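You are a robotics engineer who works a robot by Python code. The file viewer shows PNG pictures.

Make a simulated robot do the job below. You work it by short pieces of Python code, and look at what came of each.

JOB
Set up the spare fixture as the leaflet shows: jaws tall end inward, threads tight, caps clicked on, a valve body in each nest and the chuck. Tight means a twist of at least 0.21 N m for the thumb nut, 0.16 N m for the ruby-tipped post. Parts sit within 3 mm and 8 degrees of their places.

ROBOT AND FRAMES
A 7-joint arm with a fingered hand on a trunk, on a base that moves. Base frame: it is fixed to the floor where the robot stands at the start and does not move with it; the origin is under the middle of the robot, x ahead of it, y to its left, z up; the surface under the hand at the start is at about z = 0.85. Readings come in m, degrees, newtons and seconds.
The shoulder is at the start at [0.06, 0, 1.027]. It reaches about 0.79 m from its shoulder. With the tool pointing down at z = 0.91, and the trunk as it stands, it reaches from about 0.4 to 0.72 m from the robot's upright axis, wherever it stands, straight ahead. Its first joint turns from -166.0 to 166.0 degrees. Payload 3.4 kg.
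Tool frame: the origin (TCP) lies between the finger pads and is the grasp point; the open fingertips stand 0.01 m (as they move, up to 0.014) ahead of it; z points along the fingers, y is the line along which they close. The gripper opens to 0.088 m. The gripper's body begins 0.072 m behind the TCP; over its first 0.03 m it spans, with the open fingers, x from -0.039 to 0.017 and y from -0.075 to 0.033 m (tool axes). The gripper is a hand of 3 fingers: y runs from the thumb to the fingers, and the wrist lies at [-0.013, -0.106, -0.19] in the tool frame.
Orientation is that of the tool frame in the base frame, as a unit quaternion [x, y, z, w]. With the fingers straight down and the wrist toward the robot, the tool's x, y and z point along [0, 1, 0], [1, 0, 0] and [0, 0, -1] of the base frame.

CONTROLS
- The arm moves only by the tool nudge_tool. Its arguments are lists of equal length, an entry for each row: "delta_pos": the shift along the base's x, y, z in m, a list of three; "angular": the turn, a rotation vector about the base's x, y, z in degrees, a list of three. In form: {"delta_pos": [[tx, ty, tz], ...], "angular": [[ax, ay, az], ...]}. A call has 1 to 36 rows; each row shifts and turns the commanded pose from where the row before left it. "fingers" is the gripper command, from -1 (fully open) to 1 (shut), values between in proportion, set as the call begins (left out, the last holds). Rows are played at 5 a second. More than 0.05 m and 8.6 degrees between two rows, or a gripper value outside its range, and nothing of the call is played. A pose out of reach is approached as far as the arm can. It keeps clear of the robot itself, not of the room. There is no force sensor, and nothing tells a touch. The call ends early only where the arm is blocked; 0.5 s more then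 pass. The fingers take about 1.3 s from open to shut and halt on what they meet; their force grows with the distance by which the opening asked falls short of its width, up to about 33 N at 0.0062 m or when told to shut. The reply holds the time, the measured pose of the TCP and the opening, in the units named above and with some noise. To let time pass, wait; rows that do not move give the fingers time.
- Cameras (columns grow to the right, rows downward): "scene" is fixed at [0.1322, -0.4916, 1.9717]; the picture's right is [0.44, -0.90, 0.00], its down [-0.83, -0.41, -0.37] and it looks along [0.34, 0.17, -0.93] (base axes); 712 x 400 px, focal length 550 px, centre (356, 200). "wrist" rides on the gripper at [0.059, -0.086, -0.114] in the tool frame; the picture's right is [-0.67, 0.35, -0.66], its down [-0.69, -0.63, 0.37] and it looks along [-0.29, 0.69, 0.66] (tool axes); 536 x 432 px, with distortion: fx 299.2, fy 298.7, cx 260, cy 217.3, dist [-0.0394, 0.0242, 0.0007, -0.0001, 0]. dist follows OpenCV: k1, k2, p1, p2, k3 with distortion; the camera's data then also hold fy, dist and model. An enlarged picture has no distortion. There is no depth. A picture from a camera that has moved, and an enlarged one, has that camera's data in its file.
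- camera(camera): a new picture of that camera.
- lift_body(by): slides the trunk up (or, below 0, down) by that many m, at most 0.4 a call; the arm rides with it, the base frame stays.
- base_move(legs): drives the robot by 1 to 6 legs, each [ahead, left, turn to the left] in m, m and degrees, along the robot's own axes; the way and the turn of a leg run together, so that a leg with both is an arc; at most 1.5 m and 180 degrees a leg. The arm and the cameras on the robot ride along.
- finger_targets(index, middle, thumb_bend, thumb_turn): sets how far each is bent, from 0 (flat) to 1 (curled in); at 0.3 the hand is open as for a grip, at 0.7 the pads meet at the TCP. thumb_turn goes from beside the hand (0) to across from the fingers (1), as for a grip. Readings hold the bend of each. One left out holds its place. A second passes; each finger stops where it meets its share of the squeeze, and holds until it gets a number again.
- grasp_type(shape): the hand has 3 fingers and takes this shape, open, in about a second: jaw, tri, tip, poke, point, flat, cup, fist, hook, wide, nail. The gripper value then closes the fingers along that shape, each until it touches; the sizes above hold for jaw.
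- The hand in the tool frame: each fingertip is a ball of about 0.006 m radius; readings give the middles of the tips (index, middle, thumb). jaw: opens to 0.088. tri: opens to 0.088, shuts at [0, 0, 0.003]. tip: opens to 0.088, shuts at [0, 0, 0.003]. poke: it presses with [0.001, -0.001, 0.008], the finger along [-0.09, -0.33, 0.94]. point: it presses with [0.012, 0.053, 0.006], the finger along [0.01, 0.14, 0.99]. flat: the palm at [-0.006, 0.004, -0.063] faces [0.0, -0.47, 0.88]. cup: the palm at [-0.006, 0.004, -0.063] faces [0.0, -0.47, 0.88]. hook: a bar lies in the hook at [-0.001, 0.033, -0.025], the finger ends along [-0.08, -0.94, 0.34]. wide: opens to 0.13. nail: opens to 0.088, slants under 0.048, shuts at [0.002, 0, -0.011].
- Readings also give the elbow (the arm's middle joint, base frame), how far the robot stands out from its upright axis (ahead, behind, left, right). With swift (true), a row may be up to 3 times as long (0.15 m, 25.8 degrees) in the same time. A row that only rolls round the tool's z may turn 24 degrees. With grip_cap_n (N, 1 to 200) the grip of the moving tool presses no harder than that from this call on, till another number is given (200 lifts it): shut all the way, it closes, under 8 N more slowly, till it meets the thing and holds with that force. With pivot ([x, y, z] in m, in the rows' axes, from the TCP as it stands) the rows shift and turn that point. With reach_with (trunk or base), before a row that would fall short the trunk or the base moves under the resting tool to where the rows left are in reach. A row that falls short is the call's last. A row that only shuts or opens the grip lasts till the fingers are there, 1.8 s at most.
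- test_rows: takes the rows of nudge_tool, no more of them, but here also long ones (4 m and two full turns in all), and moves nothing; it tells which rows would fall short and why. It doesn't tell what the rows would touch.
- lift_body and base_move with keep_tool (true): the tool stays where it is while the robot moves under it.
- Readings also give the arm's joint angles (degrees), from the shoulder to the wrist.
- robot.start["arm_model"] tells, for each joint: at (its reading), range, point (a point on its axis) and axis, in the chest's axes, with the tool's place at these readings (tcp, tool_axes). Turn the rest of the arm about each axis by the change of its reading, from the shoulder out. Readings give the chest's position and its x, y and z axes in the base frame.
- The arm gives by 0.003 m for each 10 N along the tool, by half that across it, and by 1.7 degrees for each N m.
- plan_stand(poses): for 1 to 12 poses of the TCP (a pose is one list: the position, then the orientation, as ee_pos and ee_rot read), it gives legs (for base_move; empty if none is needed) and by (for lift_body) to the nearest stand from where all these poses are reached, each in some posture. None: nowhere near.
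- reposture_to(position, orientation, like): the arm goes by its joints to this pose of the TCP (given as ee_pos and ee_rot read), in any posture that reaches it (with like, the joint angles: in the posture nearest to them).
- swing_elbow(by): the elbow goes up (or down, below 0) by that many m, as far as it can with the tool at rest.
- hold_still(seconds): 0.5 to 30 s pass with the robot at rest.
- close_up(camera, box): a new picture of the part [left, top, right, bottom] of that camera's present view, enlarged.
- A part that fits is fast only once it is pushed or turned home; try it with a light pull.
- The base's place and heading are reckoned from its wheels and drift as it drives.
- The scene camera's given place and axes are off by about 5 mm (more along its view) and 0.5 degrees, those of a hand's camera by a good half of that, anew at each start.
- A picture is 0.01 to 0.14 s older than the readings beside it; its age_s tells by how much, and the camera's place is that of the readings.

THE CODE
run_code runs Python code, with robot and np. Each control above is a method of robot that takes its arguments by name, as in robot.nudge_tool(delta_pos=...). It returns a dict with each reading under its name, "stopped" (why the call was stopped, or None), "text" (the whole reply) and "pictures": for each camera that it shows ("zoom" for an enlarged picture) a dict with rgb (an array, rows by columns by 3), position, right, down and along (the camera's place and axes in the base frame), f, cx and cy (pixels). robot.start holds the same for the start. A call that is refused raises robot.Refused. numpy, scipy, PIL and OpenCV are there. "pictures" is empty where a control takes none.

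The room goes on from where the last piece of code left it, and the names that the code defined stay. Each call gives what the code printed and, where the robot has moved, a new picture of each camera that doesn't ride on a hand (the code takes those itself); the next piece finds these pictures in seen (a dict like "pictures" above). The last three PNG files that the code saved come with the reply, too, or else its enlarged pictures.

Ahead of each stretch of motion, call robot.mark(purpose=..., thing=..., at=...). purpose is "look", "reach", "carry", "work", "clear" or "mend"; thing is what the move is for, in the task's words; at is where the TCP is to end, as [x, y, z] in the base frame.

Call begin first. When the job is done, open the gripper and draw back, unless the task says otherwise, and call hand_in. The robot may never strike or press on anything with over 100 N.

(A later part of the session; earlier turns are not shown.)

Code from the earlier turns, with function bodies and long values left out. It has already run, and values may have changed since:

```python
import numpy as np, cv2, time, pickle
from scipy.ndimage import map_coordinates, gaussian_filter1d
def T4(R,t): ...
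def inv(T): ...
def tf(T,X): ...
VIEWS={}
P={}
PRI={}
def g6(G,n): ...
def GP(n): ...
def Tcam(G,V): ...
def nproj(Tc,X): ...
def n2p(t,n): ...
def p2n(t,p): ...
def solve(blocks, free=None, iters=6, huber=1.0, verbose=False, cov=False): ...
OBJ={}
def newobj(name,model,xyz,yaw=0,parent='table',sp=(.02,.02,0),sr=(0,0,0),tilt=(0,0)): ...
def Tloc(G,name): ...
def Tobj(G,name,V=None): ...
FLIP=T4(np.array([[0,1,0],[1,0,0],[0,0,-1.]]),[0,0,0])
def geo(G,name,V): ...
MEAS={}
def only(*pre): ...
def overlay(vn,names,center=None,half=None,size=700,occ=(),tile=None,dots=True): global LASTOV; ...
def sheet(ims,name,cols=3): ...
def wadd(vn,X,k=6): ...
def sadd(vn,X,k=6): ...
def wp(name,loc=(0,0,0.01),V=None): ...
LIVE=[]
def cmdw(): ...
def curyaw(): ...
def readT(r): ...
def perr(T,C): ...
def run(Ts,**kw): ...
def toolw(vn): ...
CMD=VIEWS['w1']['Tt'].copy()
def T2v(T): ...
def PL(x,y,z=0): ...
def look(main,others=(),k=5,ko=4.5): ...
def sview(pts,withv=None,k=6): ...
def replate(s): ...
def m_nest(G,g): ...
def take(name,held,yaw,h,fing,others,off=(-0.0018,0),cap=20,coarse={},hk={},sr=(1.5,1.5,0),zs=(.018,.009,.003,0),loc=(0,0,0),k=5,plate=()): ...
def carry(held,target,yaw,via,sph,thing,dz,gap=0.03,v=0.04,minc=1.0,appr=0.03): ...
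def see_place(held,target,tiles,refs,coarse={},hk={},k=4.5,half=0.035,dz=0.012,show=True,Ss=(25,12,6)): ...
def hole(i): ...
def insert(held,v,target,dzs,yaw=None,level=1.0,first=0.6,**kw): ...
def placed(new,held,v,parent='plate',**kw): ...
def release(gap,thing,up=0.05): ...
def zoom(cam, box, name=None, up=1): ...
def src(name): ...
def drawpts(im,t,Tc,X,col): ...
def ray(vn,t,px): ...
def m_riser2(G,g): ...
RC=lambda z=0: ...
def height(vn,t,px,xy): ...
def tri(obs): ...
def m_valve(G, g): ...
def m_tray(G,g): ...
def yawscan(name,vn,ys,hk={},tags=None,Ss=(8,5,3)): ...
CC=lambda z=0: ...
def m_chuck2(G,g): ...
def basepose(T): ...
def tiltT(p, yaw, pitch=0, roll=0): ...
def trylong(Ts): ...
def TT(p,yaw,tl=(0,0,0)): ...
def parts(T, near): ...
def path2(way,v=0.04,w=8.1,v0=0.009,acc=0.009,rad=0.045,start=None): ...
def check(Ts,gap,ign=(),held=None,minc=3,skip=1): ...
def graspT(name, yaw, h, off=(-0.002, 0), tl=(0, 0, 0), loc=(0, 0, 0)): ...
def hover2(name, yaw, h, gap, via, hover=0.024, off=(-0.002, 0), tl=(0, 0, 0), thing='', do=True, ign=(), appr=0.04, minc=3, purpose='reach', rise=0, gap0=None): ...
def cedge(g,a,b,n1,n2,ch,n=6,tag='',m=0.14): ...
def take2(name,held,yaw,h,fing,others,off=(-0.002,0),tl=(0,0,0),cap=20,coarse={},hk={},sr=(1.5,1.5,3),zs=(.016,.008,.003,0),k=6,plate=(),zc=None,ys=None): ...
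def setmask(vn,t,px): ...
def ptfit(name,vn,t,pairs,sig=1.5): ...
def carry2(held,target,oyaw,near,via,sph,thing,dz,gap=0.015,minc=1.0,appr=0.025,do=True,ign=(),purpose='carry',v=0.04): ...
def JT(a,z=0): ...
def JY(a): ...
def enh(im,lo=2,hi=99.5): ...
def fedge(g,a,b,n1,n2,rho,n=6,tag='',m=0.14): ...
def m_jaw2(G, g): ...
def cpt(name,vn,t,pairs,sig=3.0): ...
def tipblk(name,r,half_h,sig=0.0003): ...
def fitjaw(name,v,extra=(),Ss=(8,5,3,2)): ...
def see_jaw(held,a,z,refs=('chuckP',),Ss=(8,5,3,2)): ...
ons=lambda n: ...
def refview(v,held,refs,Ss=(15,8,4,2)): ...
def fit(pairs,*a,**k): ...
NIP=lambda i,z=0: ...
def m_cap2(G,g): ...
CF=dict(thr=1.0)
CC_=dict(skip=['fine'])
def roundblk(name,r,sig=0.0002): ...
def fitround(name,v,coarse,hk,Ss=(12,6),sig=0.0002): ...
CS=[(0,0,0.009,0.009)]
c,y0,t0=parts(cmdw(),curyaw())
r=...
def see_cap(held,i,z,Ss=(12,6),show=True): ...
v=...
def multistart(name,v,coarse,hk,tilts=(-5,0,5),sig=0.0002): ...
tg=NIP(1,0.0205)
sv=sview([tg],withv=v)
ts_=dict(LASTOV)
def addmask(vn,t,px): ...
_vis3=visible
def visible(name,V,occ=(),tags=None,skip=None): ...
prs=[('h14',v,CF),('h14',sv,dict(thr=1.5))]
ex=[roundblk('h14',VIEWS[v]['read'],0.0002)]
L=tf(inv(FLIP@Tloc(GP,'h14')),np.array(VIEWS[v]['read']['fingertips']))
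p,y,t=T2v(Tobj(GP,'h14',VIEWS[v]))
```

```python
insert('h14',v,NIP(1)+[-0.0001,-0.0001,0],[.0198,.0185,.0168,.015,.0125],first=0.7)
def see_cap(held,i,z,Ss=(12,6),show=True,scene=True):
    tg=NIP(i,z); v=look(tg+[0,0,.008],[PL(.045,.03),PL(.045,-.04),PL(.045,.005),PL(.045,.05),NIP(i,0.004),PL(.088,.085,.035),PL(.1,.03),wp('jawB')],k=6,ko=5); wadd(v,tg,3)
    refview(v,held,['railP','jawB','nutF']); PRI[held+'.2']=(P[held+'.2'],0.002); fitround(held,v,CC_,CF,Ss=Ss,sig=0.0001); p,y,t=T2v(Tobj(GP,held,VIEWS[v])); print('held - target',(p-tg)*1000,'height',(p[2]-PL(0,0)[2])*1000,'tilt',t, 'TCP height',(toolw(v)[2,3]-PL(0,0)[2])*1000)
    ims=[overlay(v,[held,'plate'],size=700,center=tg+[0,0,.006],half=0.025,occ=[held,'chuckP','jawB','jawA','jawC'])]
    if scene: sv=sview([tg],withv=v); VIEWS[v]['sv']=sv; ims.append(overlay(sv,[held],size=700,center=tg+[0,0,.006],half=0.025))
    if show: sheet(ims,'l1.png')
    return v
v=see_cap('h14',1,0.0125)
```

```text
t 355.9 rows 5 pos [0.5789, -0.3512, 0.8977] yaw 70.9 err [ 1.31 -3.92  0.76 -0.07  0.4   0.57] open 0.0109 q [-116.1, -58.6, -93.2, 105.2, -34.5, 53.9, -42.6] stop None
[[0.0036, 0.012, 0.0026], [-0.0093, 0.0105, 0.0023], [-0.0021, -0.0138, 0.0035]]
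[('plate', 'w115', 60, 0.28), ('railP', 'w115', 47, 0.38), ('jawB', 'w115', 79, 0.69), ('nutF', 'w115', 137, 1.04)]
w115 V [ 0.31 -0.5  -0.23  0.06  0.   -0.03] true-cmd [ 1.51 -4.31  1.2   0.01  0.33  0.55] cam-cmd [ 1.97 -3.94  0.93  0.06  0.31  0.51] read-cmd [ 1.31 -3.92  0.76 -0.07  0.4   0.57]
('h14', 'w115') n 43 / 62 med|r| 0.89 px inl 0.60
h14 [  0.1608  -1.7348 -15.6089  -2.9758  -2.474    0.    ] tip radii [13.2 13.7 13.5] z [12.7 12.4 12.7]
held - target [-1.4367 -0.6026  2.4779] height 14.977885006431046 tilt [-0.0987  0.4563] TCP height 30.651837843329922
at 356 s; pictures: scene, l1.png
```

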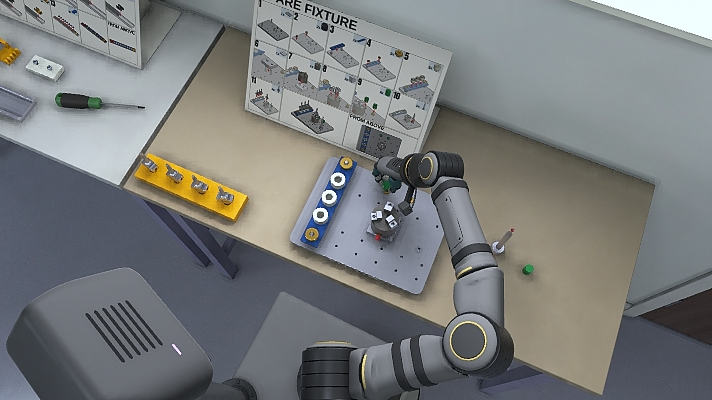

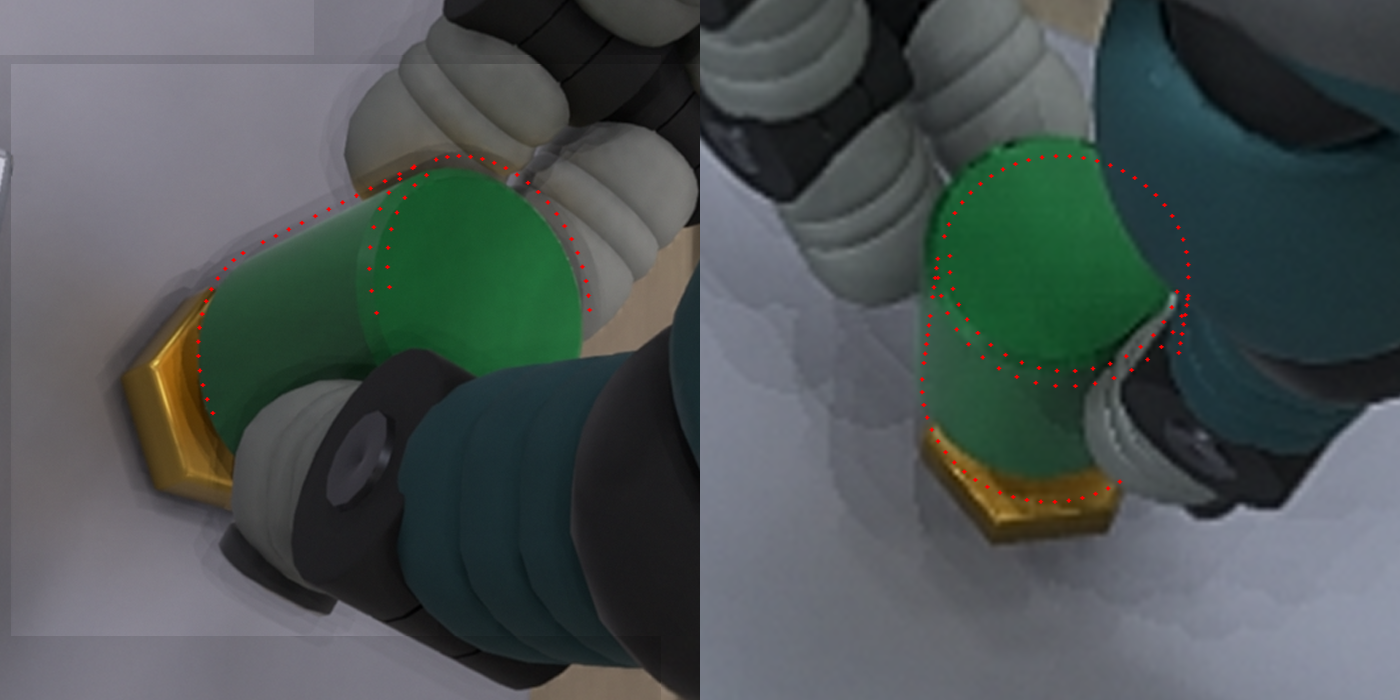

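```python
sv=VIEWS[v]['sv']; ts_=dict(LASTOV)
addmask(sv,ts_,[(392,100),(392,170),(430,250),(470,295),(400,365),(380,410),(385,465),(450,520),(700,520),(700,0),(392,0)])
overlay(v,['h14'],size=700,center=NIP(1,0.0125)+[0,0,.006],half=0.025,dots=False)
setmask(v,dict(LASTOV),[(228,510),(230,440),(262,398),(310,377),(360,378),(395,347),(430,347),(470,375),(540,362),(640,350),(680,280),(800,100),(900,900),(330,630),(215,545)])
def twofit(name,v,sv,coarse=CC_,hk=CF,starts=None):
    o=g6(GP,name).copy(); best=None
    for i in (0,1,2): PRI[name+'.%d'%i]=(o[i],0.004)
    for d in starts or [np.zeros(6)]:
        for i in range(6): P[name+'.%d'%i]=o[i]+d[i]
        fit([(name,v,coarse),(name,sv,coarse)],only(name),Ss=(16,10,6,4),quiet=True); fit([(name,v,hk),(name,sv,dict(hk,thr=1.5))],only(name),Ss=(3,2),quiet=True)
        sc=sum(np.exp(-(MEAS[(name,n)](GP)*0.5)**2/0.8).sum()/MEAS[(name,n)].nvis for n in (v,sv))/2
        if best is None or sc>best[0]: best=(sc,g6(GP,name).copy())
    for i in range(6): P[name+'.%d'%i]=best[1][i]
    L=tf(inv(FLIP@Tloc(GP,name)),np.array(VIEWS[v]['read']['fingertips'])); print('best',round(best[0],2),best[1]*[1e3,1e3,1e3,1,1,1],np.round(np.linalg.norm(L[:,:2],axis=1)*1000,1))
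for i,x in enumerate([0.001,-0.0025,-0.0175,-3,-3]): P['h14.%d'%i]=x
twofit('h14',v,sv,starts=[[0,0,0,0,0,0],[-.001,0,0,0,-3,0],[0.001,-.001,0,0,-4,0],[-.001,0,0,2,0,0]])
tg=NIP(1,0.0125); p,y,t=T2v(Tobj(GP,'h14',VIEWS[v])); print('held - target',(p-tg)*1000,'tilt',t)
sheet([overlay(n,['h14'],size=700,center=tg+[0,0,.006],half=0.025) for n in (v,sv)],'l1.png')
```

```text
best 0.55 [  1.6524  -3.5848 -19.2876  -2.7717  -0.1975   0.    ] [12.2 11.  15.4]
held - target [ 0.5346  0.0967 -1.3698] tilt [-2.1787  1.4018]
at 356 s; pictures: l1.png
```

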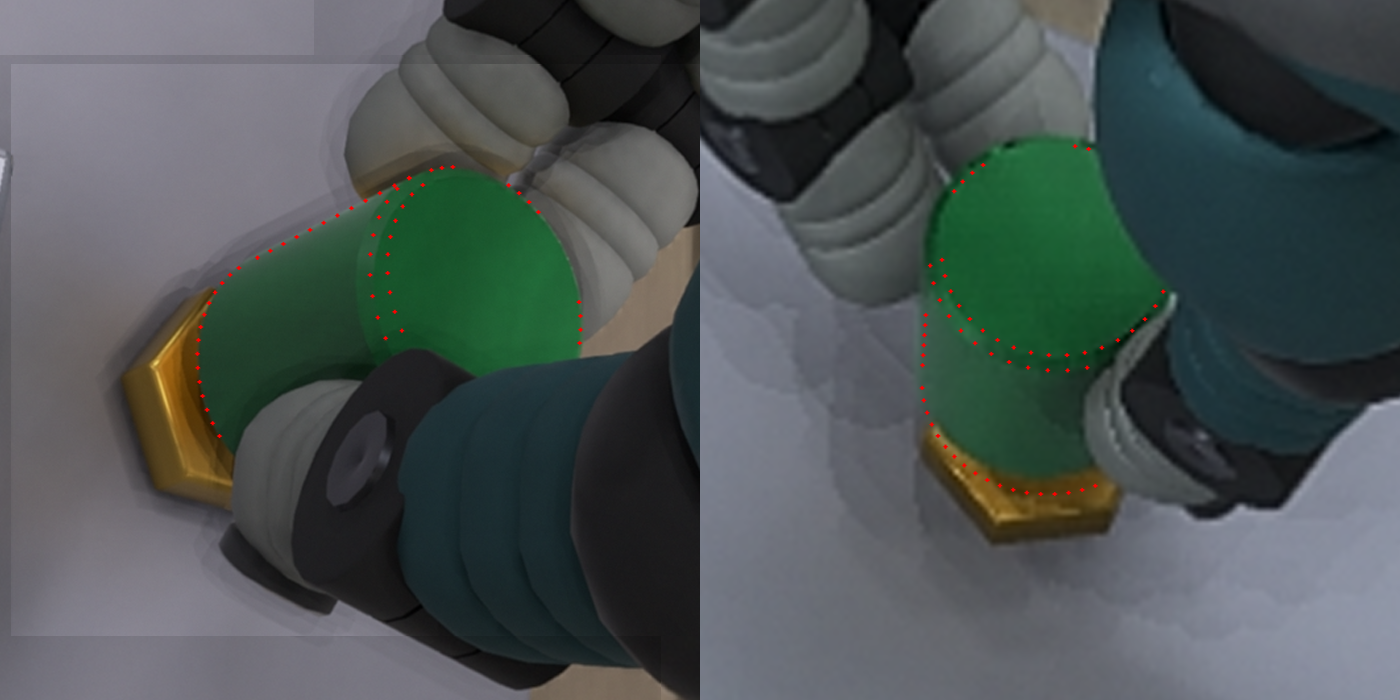

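```python
from scipy.ndimage import distance_transform_edt as edt, binary_opening, binary_fill_holes, label
def greenblk(name,vn,center,half=0.025,size=700,show=None):
    im=overlay(vn,[name],size=size,center=center,half=half,dots=False); t=dict(LASTOV); f=cv2.GaussianBlur(im,(0,0),1.2).astype(float)
    m=(f[...,1]>f[...,0]*1.13+2)&(f[...,1]>f[...,2]*1.08); m=binary_fill_holes(binary_opening(m,iterations=4)); lab,n=label(m); m=lab==(np.argmax(np.bincount(lab.ravel())[1:])+1)
    sd=np.where(m,-(edt(m)-.5),edt(~m)-.5); V=VIEWS[vn]; sel=[None]
    def refresh(): sel[0]=np.where(visible(name,V,(),None,['fine'])[2])[0]
    refresh(); k=V['tiles'][-1]['f']
    def blk(G):
        g,To,Tc=geo(G,name,V); px=n2p(t,nproj(Tc,tf(To,np.concatenate(g.p)[sel[0]])))-.5
        return map_coordinates(sd,[px[:,1],px[:,0]],order=1,mode='nearest')/3.0
    blk.w=0.3; blk.refresh=refresh; blk.m=m; blk.im=im; return blk
def greenfit(name,views,center):
    B=[greenblk(name,n,center) for n in views]
    for hb in (10,5,2,1.5):
        for b in B: b.refresh()
        solve(B+([roundblk(name,VIEWS[views[0]]['read'],0.0004)] if len(views)==1 else []),only(name),iters=5,huber=hb)
    print('outline',[round(float(np.median(np.abs(b(GP)))*3),2) for b in B],g6(GP,name)*[1e3,1e3,1e3,1,1,1]); return B
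for i in (0,1,2): PRI['h14.%d'%i]=(P['h14.%d'%i],0.004)
B=greenfit('h14',[v,sv],tg+[0,0,.008])
fit([('h14',v,CF),('h14',sv,dict(thr=1.5))],only('h14'),Ss=(4,3,2)); L=tf(inv(FLIP@Tloc(GP,'h14')),np.array(VIEWS[v]['read']['fingertips'])); print(g6(GP,'h14')*[1e3,1e3,1e3,1,1,1],np.linalg.norm(L[:,:2],axis=1))
p,y,t=T2v(Tobj(GP,'h14',VIEWS[v])); print('held - target',(p-tg)*1000,'tilt',t)
sheet([overlay(n,['h14'],size=700,center=tg+[0,0,.006],half=0.025) for n in (v,sv)],'l1.png')
sheet([(b.im*(0.4+0.6*b.m[...,None])).astype(np.uint8) for b in B],'l2.png')
```

```text
outline [3.2, 4.61] [  3.1293  -4.6008 -20.7462  -3.6283  -1.9709   0.    ]
('h14', 'w115') n 41 / 57 med|r| 0.47 px inl 0.83
('h14', 's116') n 58 / 58 med|r| 0.32 px inl 0.81
[  2.0838  -3.8444 -19.8028  -3.3044  -0.8701   0.    ] [0.012  0.0108 0.0157]
held - target [ 0.8845  0.4043 -1.9193] tilt [-1.72   0.677]
at 356 s; pictures: l1.png, l2.png
```

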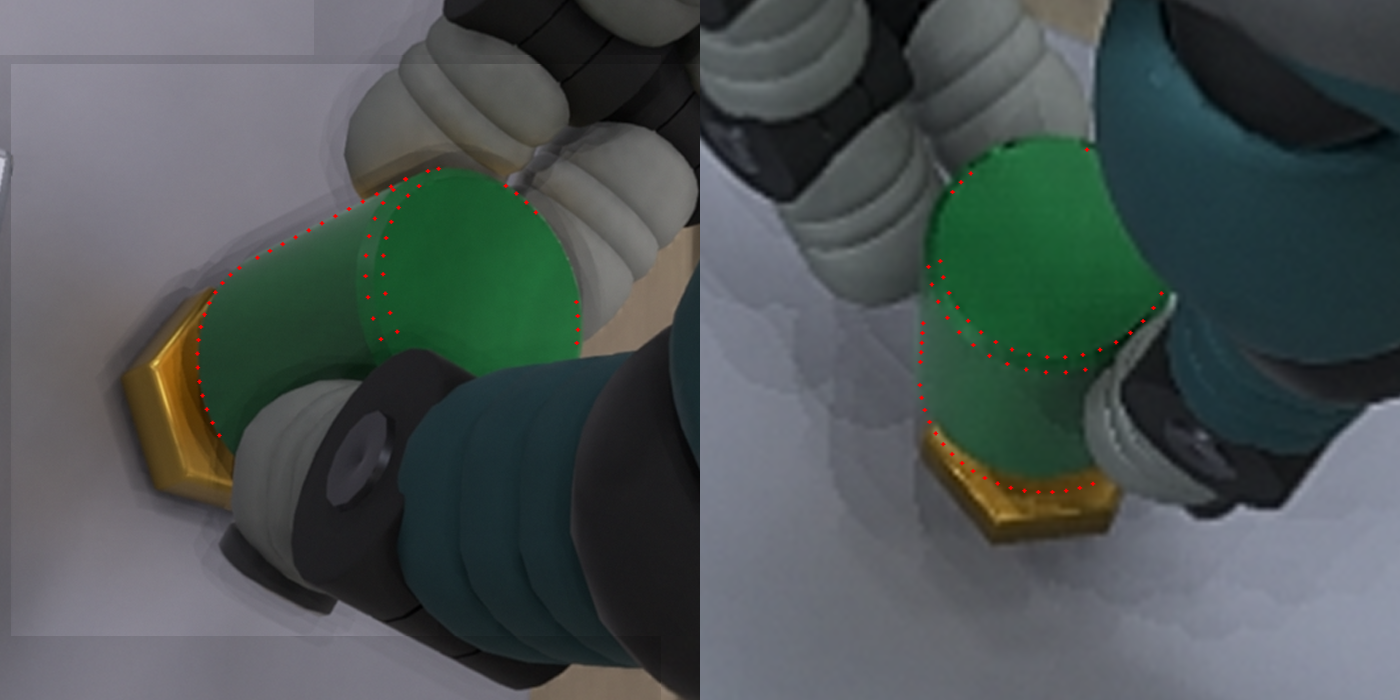

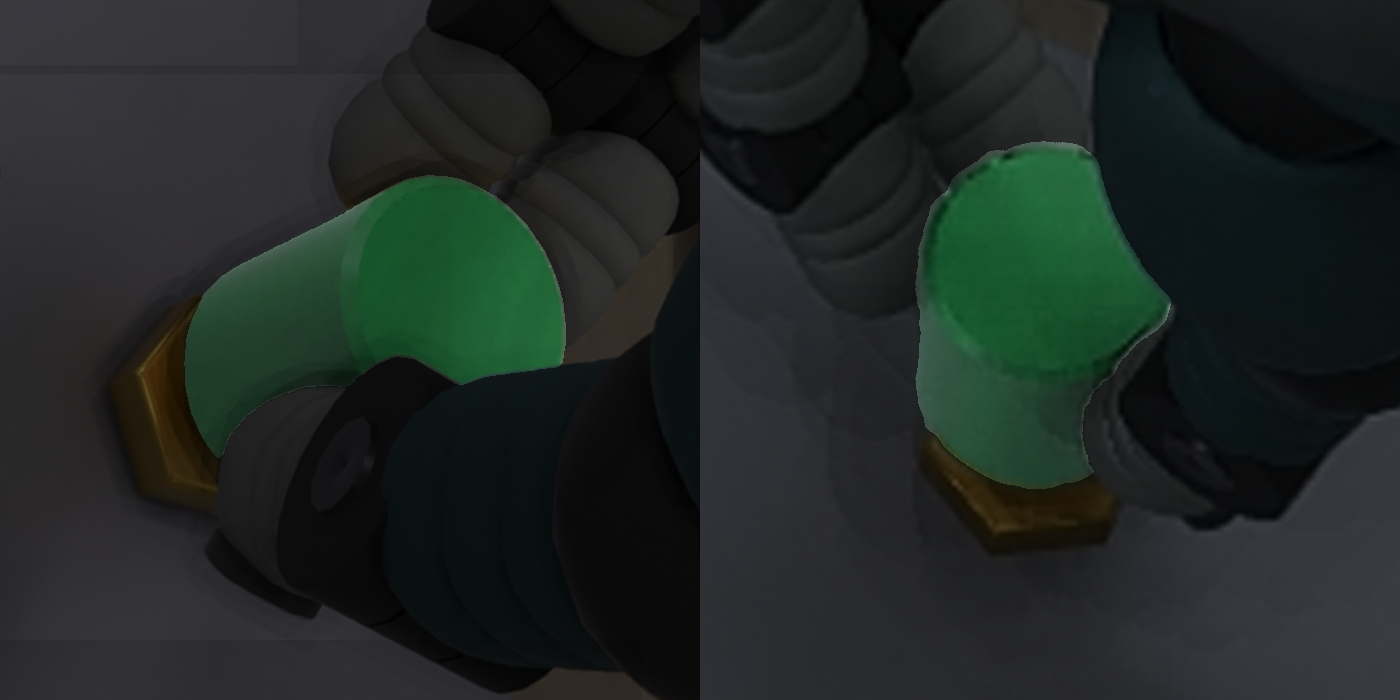

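```python
newobj('h14a','cap2',[0.002,-0.0026,-0.0176],0,'tool',sp=(.004,.004,.004),sr=(6,6,0),tilt=(-3.4,-2.9))
for i in (3,4): PRI['h14a.%d'%i]=(0,6.); PRI['h14.%d'%i]=(0,6.)
PRI['k2.h']=(0.0215,0.0015); P['k2.b']=0.0008; PRI['k2.b']=(0.0008,0.0001); PRI['k2.r']=(0.009,0.0002)
def rimblk(name,vn,t,px,which):
    q=p2n(t,np.array(px,float)); a=np.linspace(0,2*np.pi,721)
    def blk(G):
        r,h,c=G('k2.r'),G('k2.h'),G('k2.c'); rr,z=(r,h-c) if which=='outer' else (r-c,h)
        N=nproj(Tcam(G,VIEWS[vn]),tf(Tobj(G,name,VIEWS[vn]),np.stack([rr*np.cos(a),rr*np.sin(a),z+0*a],1))); c0=N.mean(0); out=[]
        for x in q:
            i=np.argmin(np.linalg.norm(N[:-1]-x,axis=1)); d=N[i+1]-N[i]; n=np.array([d[1],-d[0]])/np.linalg.norm(d); out.append((x-N[i])@n*t['f']/1.5)
        return np.array(out)
    blk.w=1.0; return blk
overlay(v,['h14'],size=700,center=tg+[0,0,.006],half=0.025,dots=False); tw_=dict(LASTOV)
RB=[rimblk('h14',v,tw_,[(357,265),(361,310),(369,217)],'outer'),rimblk('h14',v,tw_,[(374,265),(379,310),(386,217)],'inner')]
B=[greenblk('h14',n,tg+[0,0,.008]) for n in (v,sv)]+[greenblk('h14a',n,NIP(1,0.028)) for n in ('w113','s114')]
for hb in (10,5,2,1.5):
    for b in B: b.refresh()
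    solve(B+RB,only('h14','h14a','k2'),iters=5,huber=hb)
print([round(float(np.median(np.abs(b(GP)))*3),2) for b in B],[np.round(b(GP)*1.5) for b in RB],{k:round(P[k]*1000,2) for k in P if k[:3]=='k2.'})
fit([('h14',v,CF),('h14',sv,dict(thr=1.5)),('h14a','w113',CF),('h14a','s114',dict(thr=1.5))],only('h14','h14a','k2'),Ss=(4,3,2)); print({k:round(P[k]*1000,2) for k in P if k[:3]=='k2.'})
for n,vn,z in (('h14a','w113',.0205),('h14',v,.0125)):
    L=tf(inv(FLIP@Tloc(GP,n)),np.array(VIEWS[vn]['read']['fingertips'])); p,y,t=T2v(Tobj(GP,n,VIEWS[vn])); print(g6(GP,n)*[1e3,1e3,1e3,1,1,1],np.linalg.norm(L[:,:2],axis=1)*1000,'held - target',(p-NIP(1,z))*1000,'tilt',t)
sheet([overlay(n,['h14'],size=600,center=tg+[0,0,.009],half=0.02) for n in (v,sv)]+[overlay(n,['h14a'],size=600,center=tg+[0,0,.018],half=0.02) for n in ('w113','s114')],'l1.png',2)
```

```text
[4.04, 3.81, 0.62, 0.65] [array([ 0., -0.,  0.]), array([ 0., -0., -0.])] {'k2.r': np.float64(8.95), 'k2.h': np.float64(22.27), 'k2.c': np.float64(0.8), 'k2.b': np.float64(0.79)}
('h14', 'w115') n 45 / 48 med|r| 0.29 px inl 1.00
('h14', 's116') n 50 / 50 med|r| 0.77 px inl 0.56
('h14a', 'w113') n 62 / 62 med|r| 0.29 px inl 0.87
('h14a', 's114') n 67 / 68 med|r| 0.35 px inl 0.91
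{'k2.r': np.float64(8.99), 'k2.h': np.float64(21.81), 'k2.c': np.float64(0.82), 'k2.b': np.float64(0.8)}
[  1.7613  -2.6067 -17.6567  -3.1616  -2.3826   0.    ] [12.8583 13.3142 12.0245] held - target [ 1.4001 -2.1471 -0.3317] tilt [ 0.5039 -3.793 ]
[  3.7514  -4.8313 -22.3534  -3.2137  -2.7583   0.    ] [11.7586  9.5065 16.7019] held - target [ 2.1817  1.5846 -4.5997] tilt [0.0907 0.1376]
at 356 s; pictures: l1.png
```

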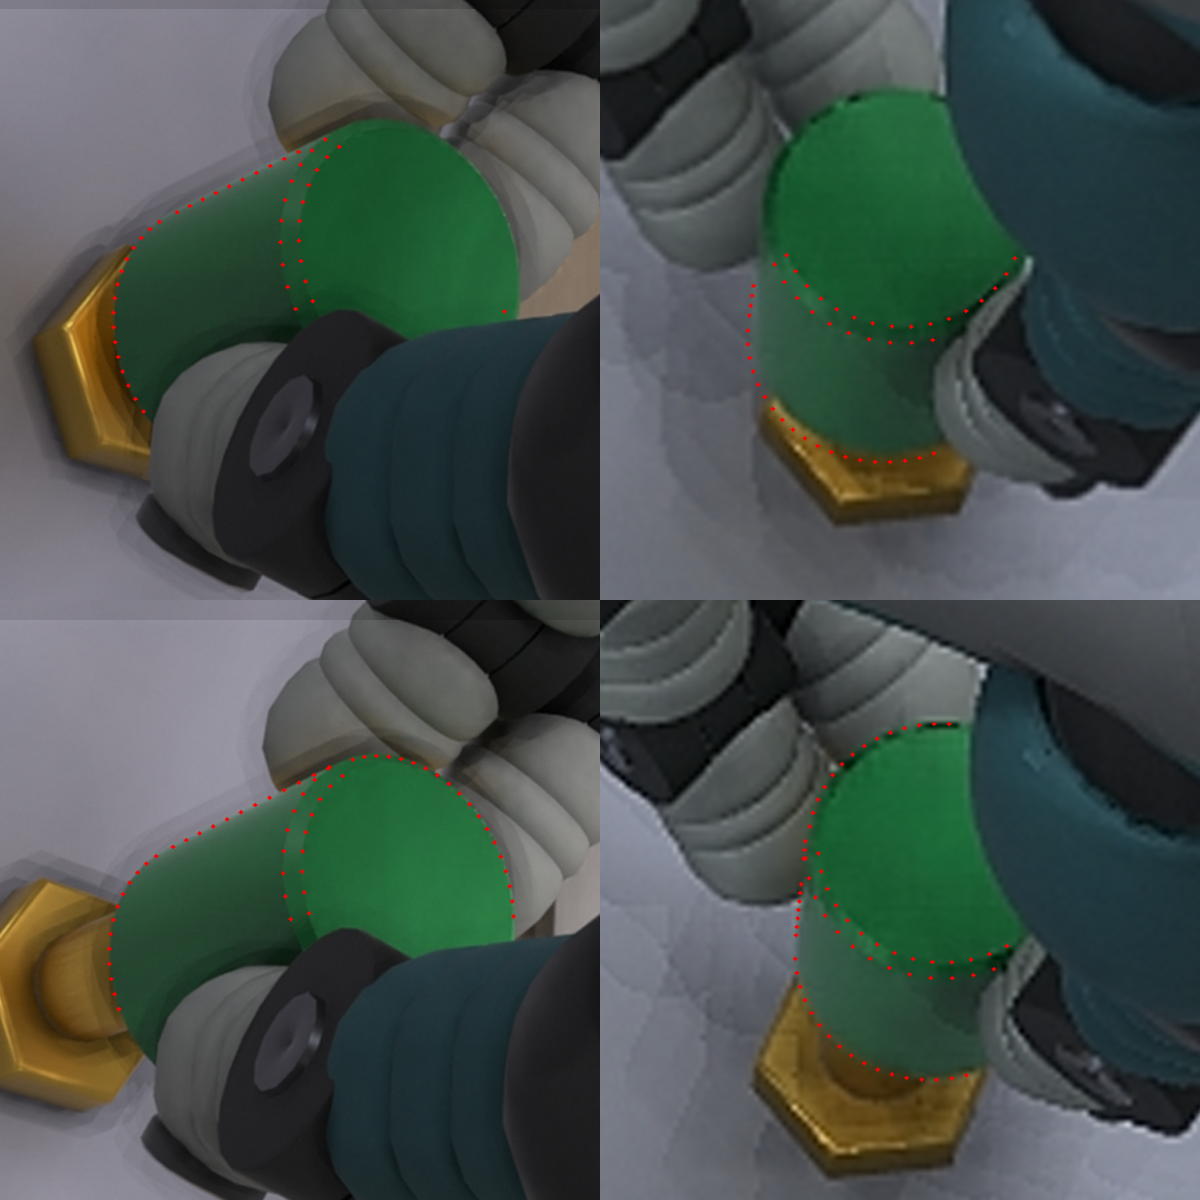

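```python
VIEWS[v]['hand']=[]
o=g6(GP,'h14a')
for i in range(5): P['h14.%d'%i]=o[i]
for i in range(3): PRI['h14.%d'%i]=(o[i],0.003)
B=[greenblk('h14',n,tg+[0,0,.008]) for n in (v,sv)]
for hb in (10,5,2,1.5):
    for b in B: b.refresh()
    solve(B+RB,only('h14'),iters=5,huber=hb)
print([round(float(np.median(np.abs(b(GP)))*3),2) for b in B],[np.round(b(GP)*1.5) for b in RB],g6(GP,'h14')*[1e3,1e3,1e3,1,1,1])
fit([('h14',v,CF),('h14',sv,dict(thr=1.5))],only('h14'),Ss=(4,3,2))
L=tf(inv(FLIP@Tloc(GP,'h14')),np.array(VIEWS[v]['read']['fingertips'])); p,y,t=T2v(Tobj(GP,'h14',VIEWS[v])); print(g6(GP,'h14')*[1e3,1e3,1e3,1,1,1],np.linalg.norm(L[:,:2],axis=1)*1000,'held - target',(p-tg)*1000,'tilt',t)
sheet([overlay(n,['h14'],size=600,center=tg+[0,0,.009],half=0.02) for n in (v,sv)],'l1.png',2)
```

```text
[3.27, 2.44] [array([-0., -1.,  1.]), array([-0., -2.,  0.])] [  3.7941  -5.145  -21.2016  -5.6762  -2.8371   0.    ]
('h14', 'w115') n 55 / 68 med|r| 0.47 px inl 0.69
('h14', 's116') n 78 / 78 med|r| 0.46 px inl 0.86
[  3.9215  -5.0005 -20.9545  -4.9942  -4.0059   0.    ] [11.69    9.8122 16.5042] held - target [ 2.4966  1.7241 -3.2228] tilt [ 0.6784 -1.9555]
at 356 s; pictures: l1.png
```

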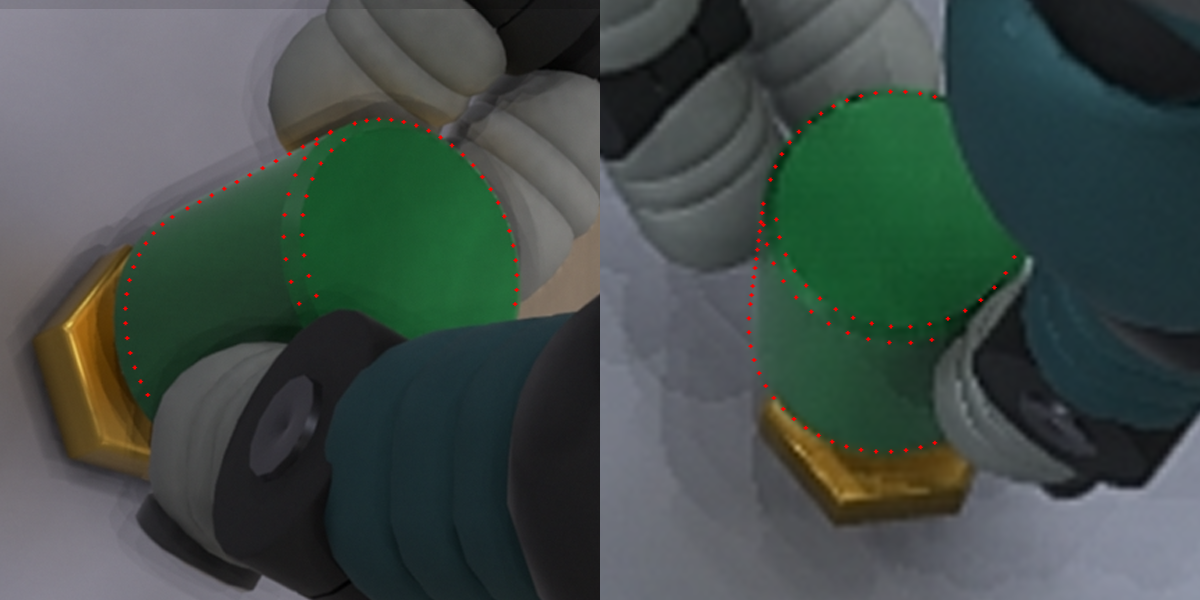

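```python
onp=[o for o in LIVE if OBJ[o]['parent']!='table']
sadd(sv,PL(-.05,.02)); sadd(sv,PL(-.05,-.09))
fit([('plate',sv,dict(skip=['foot'],occ=['h14']+onp))],only('none'),Ss=(6,3))
for i in range(5): P['h14.%d'%i]=o[i]
for i in range(3): PRI['h14.%d'%i]=(o[i],0.003)
B=[greenblk('h14',v,tg+[0,0,.008])]
for hb in (10,5,2,1.5):
    for b in B: b.refresh()
    solve(B+RB,only('h14'),iters=5,huber=hb)
fit([('h14',v,CF)],only('h14'),Ss=(3,2))
L=tf(inv(FLIP@Tloc(GP,'h14')),np.array(VIEWS[v]['read']['fingertips'])); p,y,t=T2v(Tobj(GP,'h14',VIEWS[v])); print(g6(GP,'h14')*[1e3,1e3,1e3,1,1,1],np.linalg.norm(L[:,:2],axis=1)*1000,'held - target',(p-tg)*1000,'tilt',t)
VIEWS[sv]['smask0']=VIEWS[sv]['smask']; VIEWS[sv]['smask']=None
sheet([overlay(v,['h14','plate','railP','jawB'],size=900,center=tg+[-0.01,0.02,0],half=0.085,occ=['h14']+onp),overlay(sv,['h14','plate','jawB'],size=900,center=tg+[-0.02,0,0],half=0.06,occ=['h14']+onp)],'l1.png',2); VIEWS[sv]['smask']=VIEWS[sv]['smask0']
```

```text
('plate', 's116') n 267 / 280 med|r| 0.16 px inl 0.93
('h14', 'w115') n 68 / 68 med|r| 0.48 px inl 0.81
[  0.6627  -2.9425 -17.4846  -4.2703  -3.7169   0.    ] [13.4448 13.1054 13.5266] held - target [-0.2679 -0.5777  0.5127] tilt [ 0.6449 -1.177 ]
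at 356 s; pictures: l1.png
```

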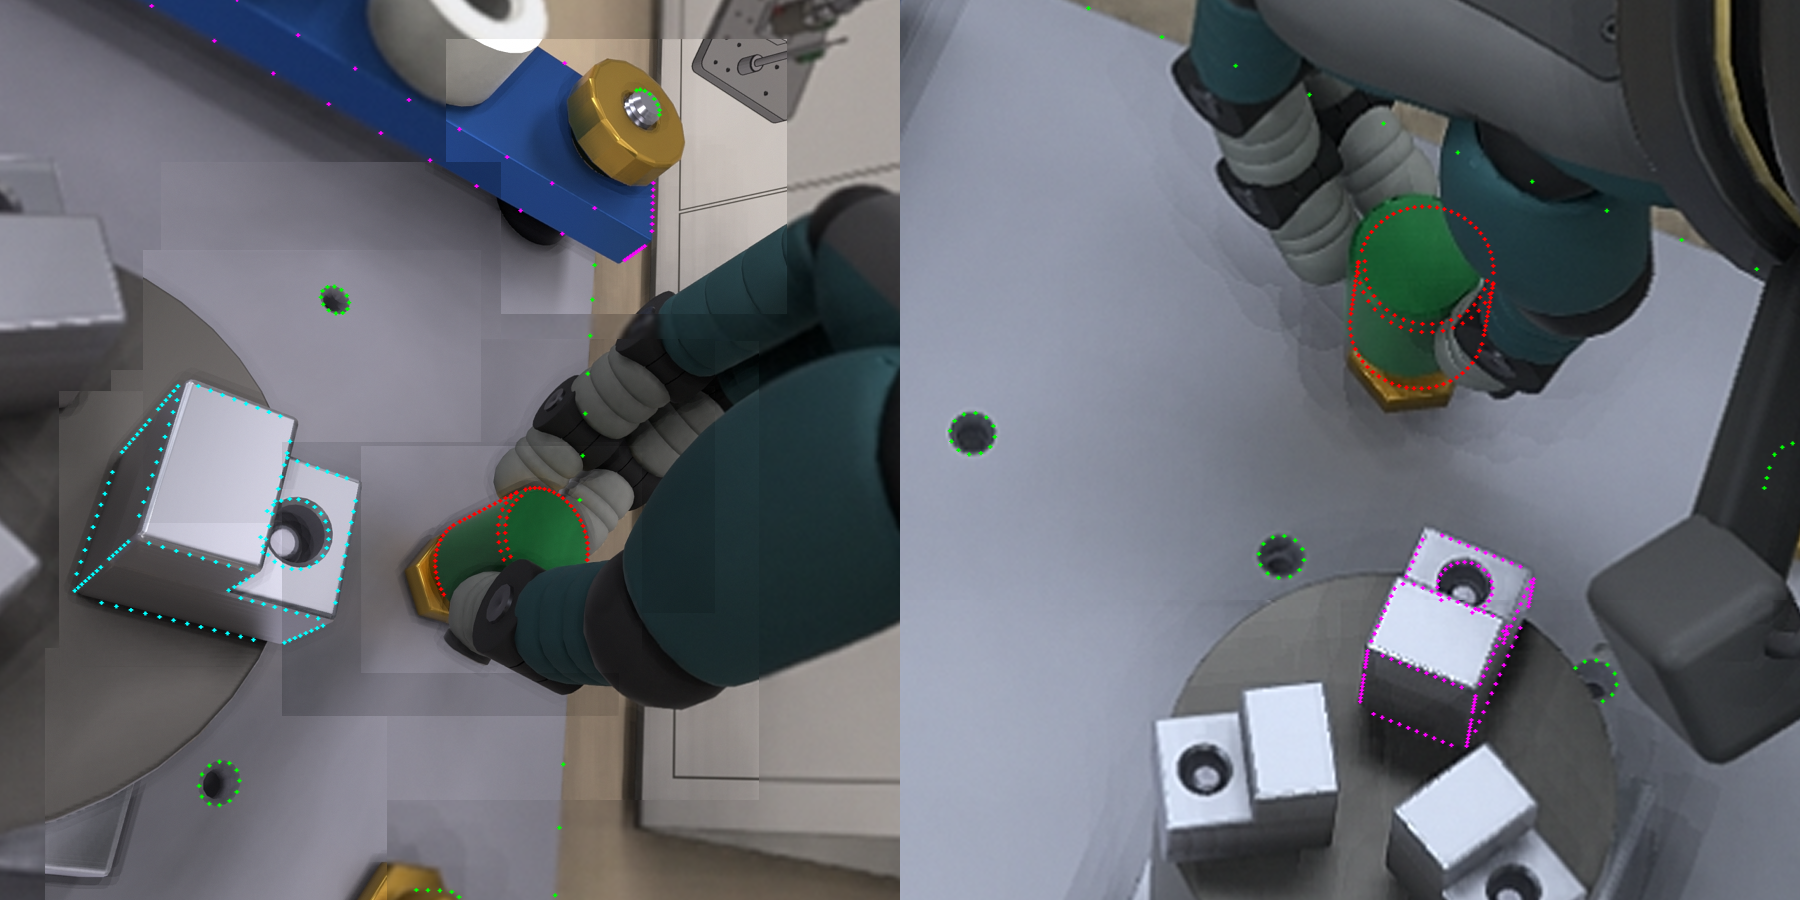

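```python
r=robot.hold_still(seconds=0.5); LAST=r; print(r['fingertips'],r['bend'],perr(readT(r),CMD))
def see_cap(held,i,z,show=True,scene=True):
    tg=NIP(i,z); v=look(tg+[0,0,.008],[PL(.045,.03),PL(.045,-.04),PL(.045,.005),PL(.045,.05),NIP(i,0.004),PL(.088,.085,.035),PL(.1,.03),wp('jawB')],k=6,ko=5); wadd(v,tg,3)
    refview(v,held,['railP']); VIEWS[v]['hand']=[]
    for j in range(3): PRI[held+'.%d'%j]=(P[held+'.%d'%j],0.003)
    for j in (3,4): PRI[held+'.%d'%j]=(P[held+'.%d'%j],4.0)
    B=[greenblk(held,v,tf(Tobj(GP,held,VIEWS[v]),(0,0,.011)))]; ex=[roundblk(held,VIEWS[v]['read'],0.0003)]
    for hb in (10,5,2,1.5): B[0].refresh(); solve(B+ex,only(held),iters=4,huber=hb)
    fit([(held,v,CF)],only(held),Ss=(5,3,2),extra=ex); L=tf(inv(FLIP@Tloc(GP,held)),np.array(VIEWS[v]['read']['fingertips'])); print(g6(GP,held)*[1e3,1e3,1e3,1,1,1],'tip radii',np.round(np.linalg.norm(L[:,:2],axis=1)*1000,1))
    p,y,t=T2v(Tobj(GP,held,VIEWS[v])); print('held - target',(p-tg)*1000,'height',(p[2]-PL(0,0)[2])*1000,'tilt',t, 'TCP height',(toolw(v)[2,3]-PL(0,0)[2])*1000)
    ims=[overlay(v,[held],size=700,center=tg+[0,0,.008],half=0.022)]
    if scene: sv=sview([tg],withv=v); VIEWS[v]['sv']=sv; ims.append(overlay(sv,[held],size=700,center=tg+[0,0,.008],half=0.022))
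    if show: sheet(ims,'l1.png')
    return v
v=see_cap('h14',1,0.0125)
```

```text
[[0.0025, 0.0127, 0.0035], [-0.0092, 0.0118, 0.0026], [-0.0025, -0.011, 0.002]] [0.64, 0.65, 0.66, 1.0] [ 1.1062 -4.3231  0.4617 -0.0728  0.3956  0.5713]
[('plate', 'w117', 62, 0.33), ('railP', 'w117', 47, 0.26)]
w117 V [ 0.08 -0.46  0.25  0.04  0.02 -0.01] true-cmd [ 1.47 -4.67  0.49  0.02  0.35  0.54] cam-cmd [ 1.73 -4.24  0.71  0.05  0.32  0.52] read-cmd [ 1.11 -4.32  0.46 -0.07  0.4   0.57]
('h14', 'w117') n 70 / 70 med|r| 0.33 px inl 0.86
[  1.4068  -2.5306 -17.2987  -3.1609  -0.7711   0.    ] tip radii [12.2 13.  12.2]
held - target [-0.4374 -0.0871 -0.0253] height 12.474667256380357 tilt [-1.7564  0.8687] TCP height 29.940170914821373
at 356 s; pictures: scene, l1.png
```

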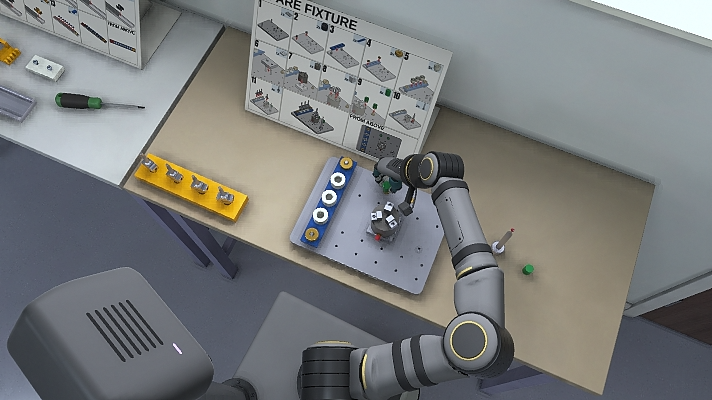

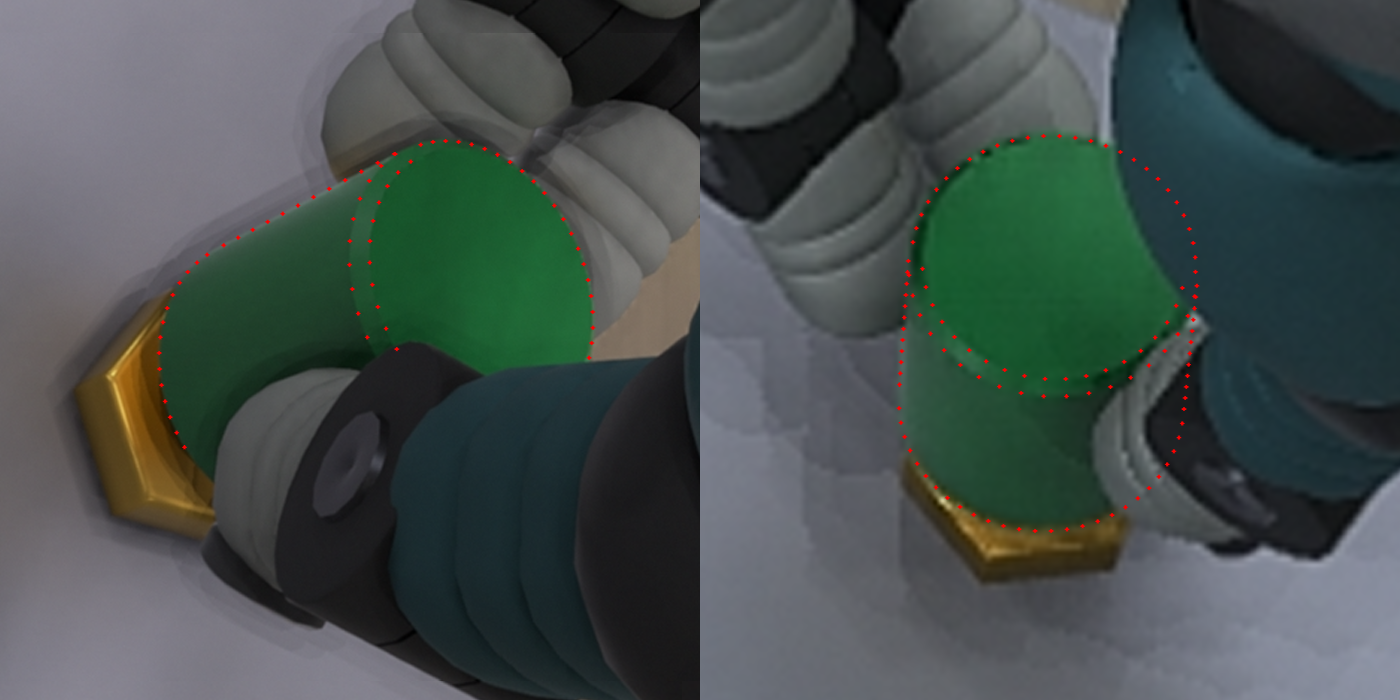

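```python
robot.mark(purpose='work',thing='first green cap',at=list(map(float,NIP(1,0.0215))))
insert('h14',v,NIP(1)+[-0.0001,0,0],[.0105,.008,.0058,.004,.0025,.0015,.0015],level=0.6,first=0.6)
v=see_cap('h14',1,0.0045)
```

```text
t 358.0 rows 7 pos [0.5797, -0.3517, 0.8908] yaw 70.9 err [ 1.92 -4.2   4.86 -0.02 -0.09  0.55] open 0.0098 q [-115.3, -59.7, -93.8, 106.4, -35.1, 51.9, -43.4] stop None
[[0.0049, 0.0127, 0.0026], [-0.0092, 0.0118, 0.0026], [-0.0018, -0.0112, 0.0024]]
[('plate', 'w119', 61, 0.39), ('railP', 'w119', 47, 0.17)]
w119 V [-0.62  0.09  0.32 -0.01  0.    0.03] true-cmd [ 1.53 -4.47  4.33 -0.11 -0.02  0.49] cam-cmd [ 0.95 -4.34  4.68 -0.12 -0.03  0.52] read-cmd [ 1.92 -4.2   4.86 -0.02 -0.09  0.55]
('h14', 'w119') n 64 / 72 med|r| 0.41 px inl 0.86
[  1.5306  -2.687  -16.7481  -2.6365  -0.0895   0.    ] tip radii [13.2 12.5 12.7]
held - target [0.2885 0.2259 1.3911] height 5.8910748222775755 tilt [-1.3009  0.6894] TCP height 22.787414175440055
at 358 s; pictures: scene, l1.png
```

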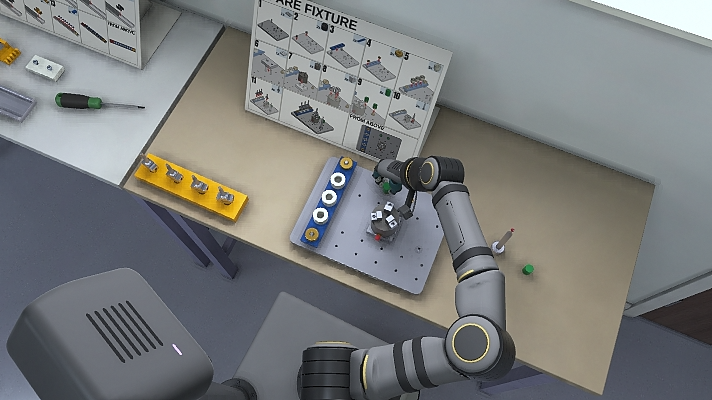

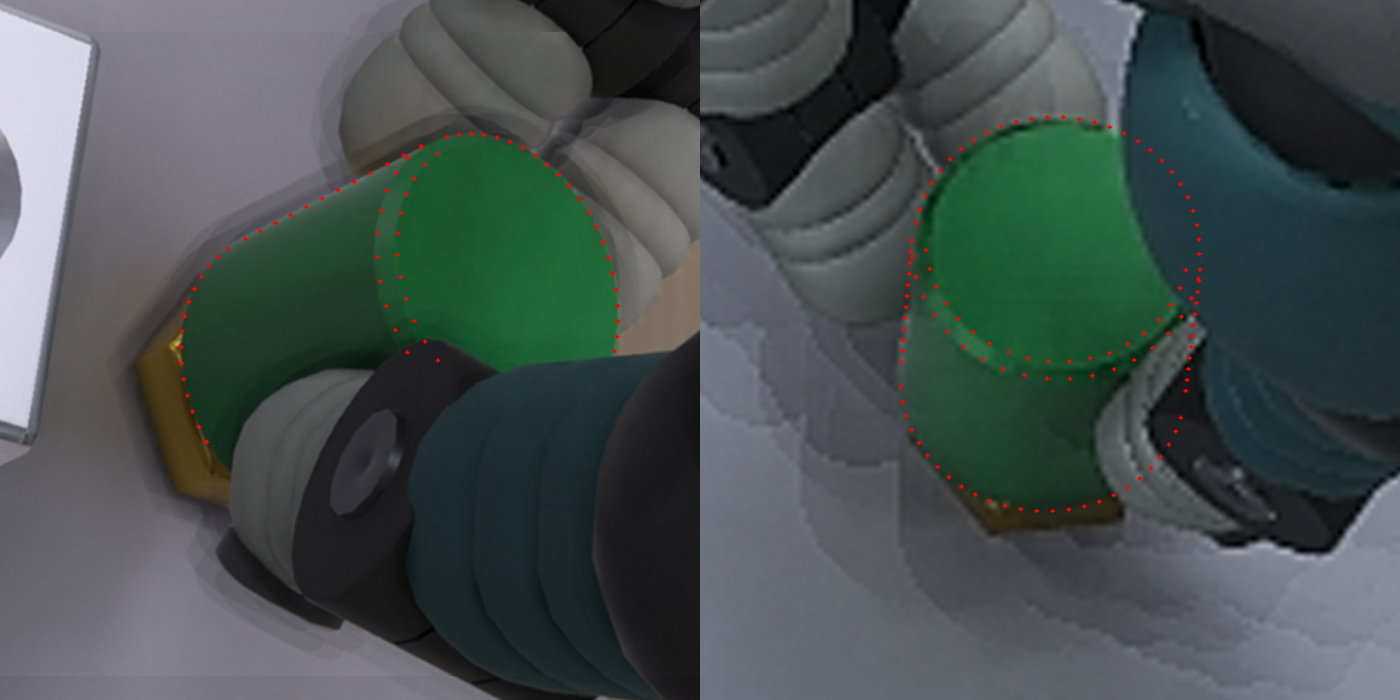

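```python
def dz_rows(ds,**kw):
    A=cmdw(); return run([T4(A[:3,:3],A[:3,3]+[0,0,d]) for d in ds],**kw)
r=dz_rows([-.0012,-.0025,-.0035,-.0035,-.0035]); print(r['fingertips'])
v=see_cap('h14',1,0.0045)
```

```text
t 359.1 rows 5 pos [0.5796, -0.3505, 0.8893] yaw 70.9 err [ 1.81 -3.    6.86 -0.02 -0.09  0.55] open 0.0098 q [-115.4, -59.9, -94.0, 106.4, -35.2, 51.6, -43.6] stop None
[[0.0038, 0.0134, 0.0012], [-0.0092, 0.0118, 0.0026], [-0.0025, -0.0123, 0.0037]]
[('plate', 'w121', 61, 0.43), ('railP', 'w121', 47, 0.21)]
w121 V [-0.87 -0.07  0.53  0.08  0.02 -0.03] true-cmd [ 1.69 -4.72  5.73  0.   -0.07  0.55] cam-cmd [ 0.93 -4.36  6.3   0.07 -0.12  0.52] read-cmd [ 1.81 -3.    6.86 -0.02 -0.09  0.55]
('h14', 'w121') n 66 / 75 med|r| 0.43 px inl 0.86
[  1.2208  -2.4749 -15.9174  -2.5015   0.8105   0.    ] tip radii [13.2 12.7 13.7]
held - target [ 0.2039 -0.2013  0.1431] height 4.643127457612195 tilt [-1.9943  1.0653] TCP height 20.68928664632208
at 359 s; pictures: scene, l1.png
```

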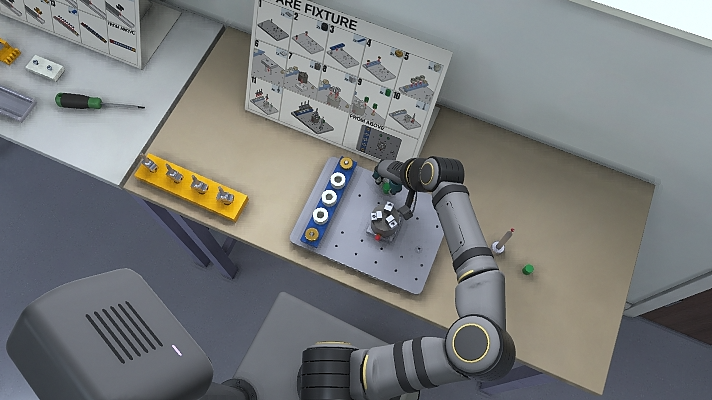

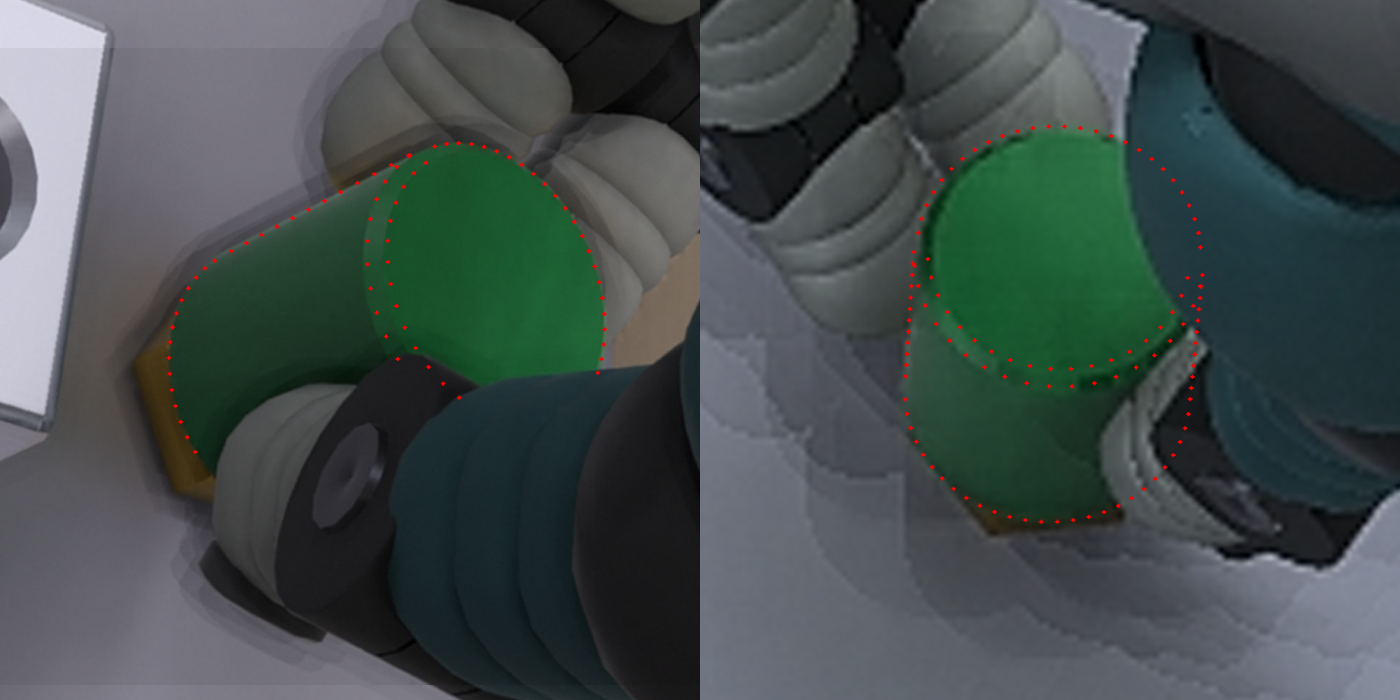

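```python
r=dz_rows([-.0012,-.0024,-.003,-.003,-.003]); print(r['fingertips'])
v=see_cap('h14',1,0.0045)
```

```text
t 360.2 rows 5 pos [0.5794, -0.3513, 0.8842] yaw 70.9 err [ 1.61 -3.8   4.76 -0.02 -0.09  0.55] open 0.0099 q [-115.5, -60.1, -94.5, 106.7, -35.5, 51.1, -43.7] stop None
[[0.0039, 0.0116, 0.0013], [-0.0094, 0.0112, 0.0015], [-0.0022, -0.0115, 0.0019]]
[('plate', 'w123', 61, 0.4), ('railP', 'w123', 45, 0.23)]
w123 V [0.05 0.37 0.67 0.07 0.02 0.01] true-cmd [ 1.92 -4.51  4.82 -0.05 -0.11  0.53] cam-cmd [ 1.89 -4.86  5.49  0.01 -0.15  0.54] read-cmd [ 1.61 -3.8   4.76 -0.02 -0.09  0.55]
('h14', 'w123') n 65 / 77 med|r| 0.32 px inl 0.94
[  1.0066  -1.9581 -11.8559  -2.3776   0.0225   0.    ] tip radii [11.9 12.9 12.5]
held - target [ 0.1104 -0.007   0.3161] height 4.816079901677095 tilt [-1.2589  0.8849] TCP height 16.775126044254797
at 360 s; pictures: scene, l1.png
```

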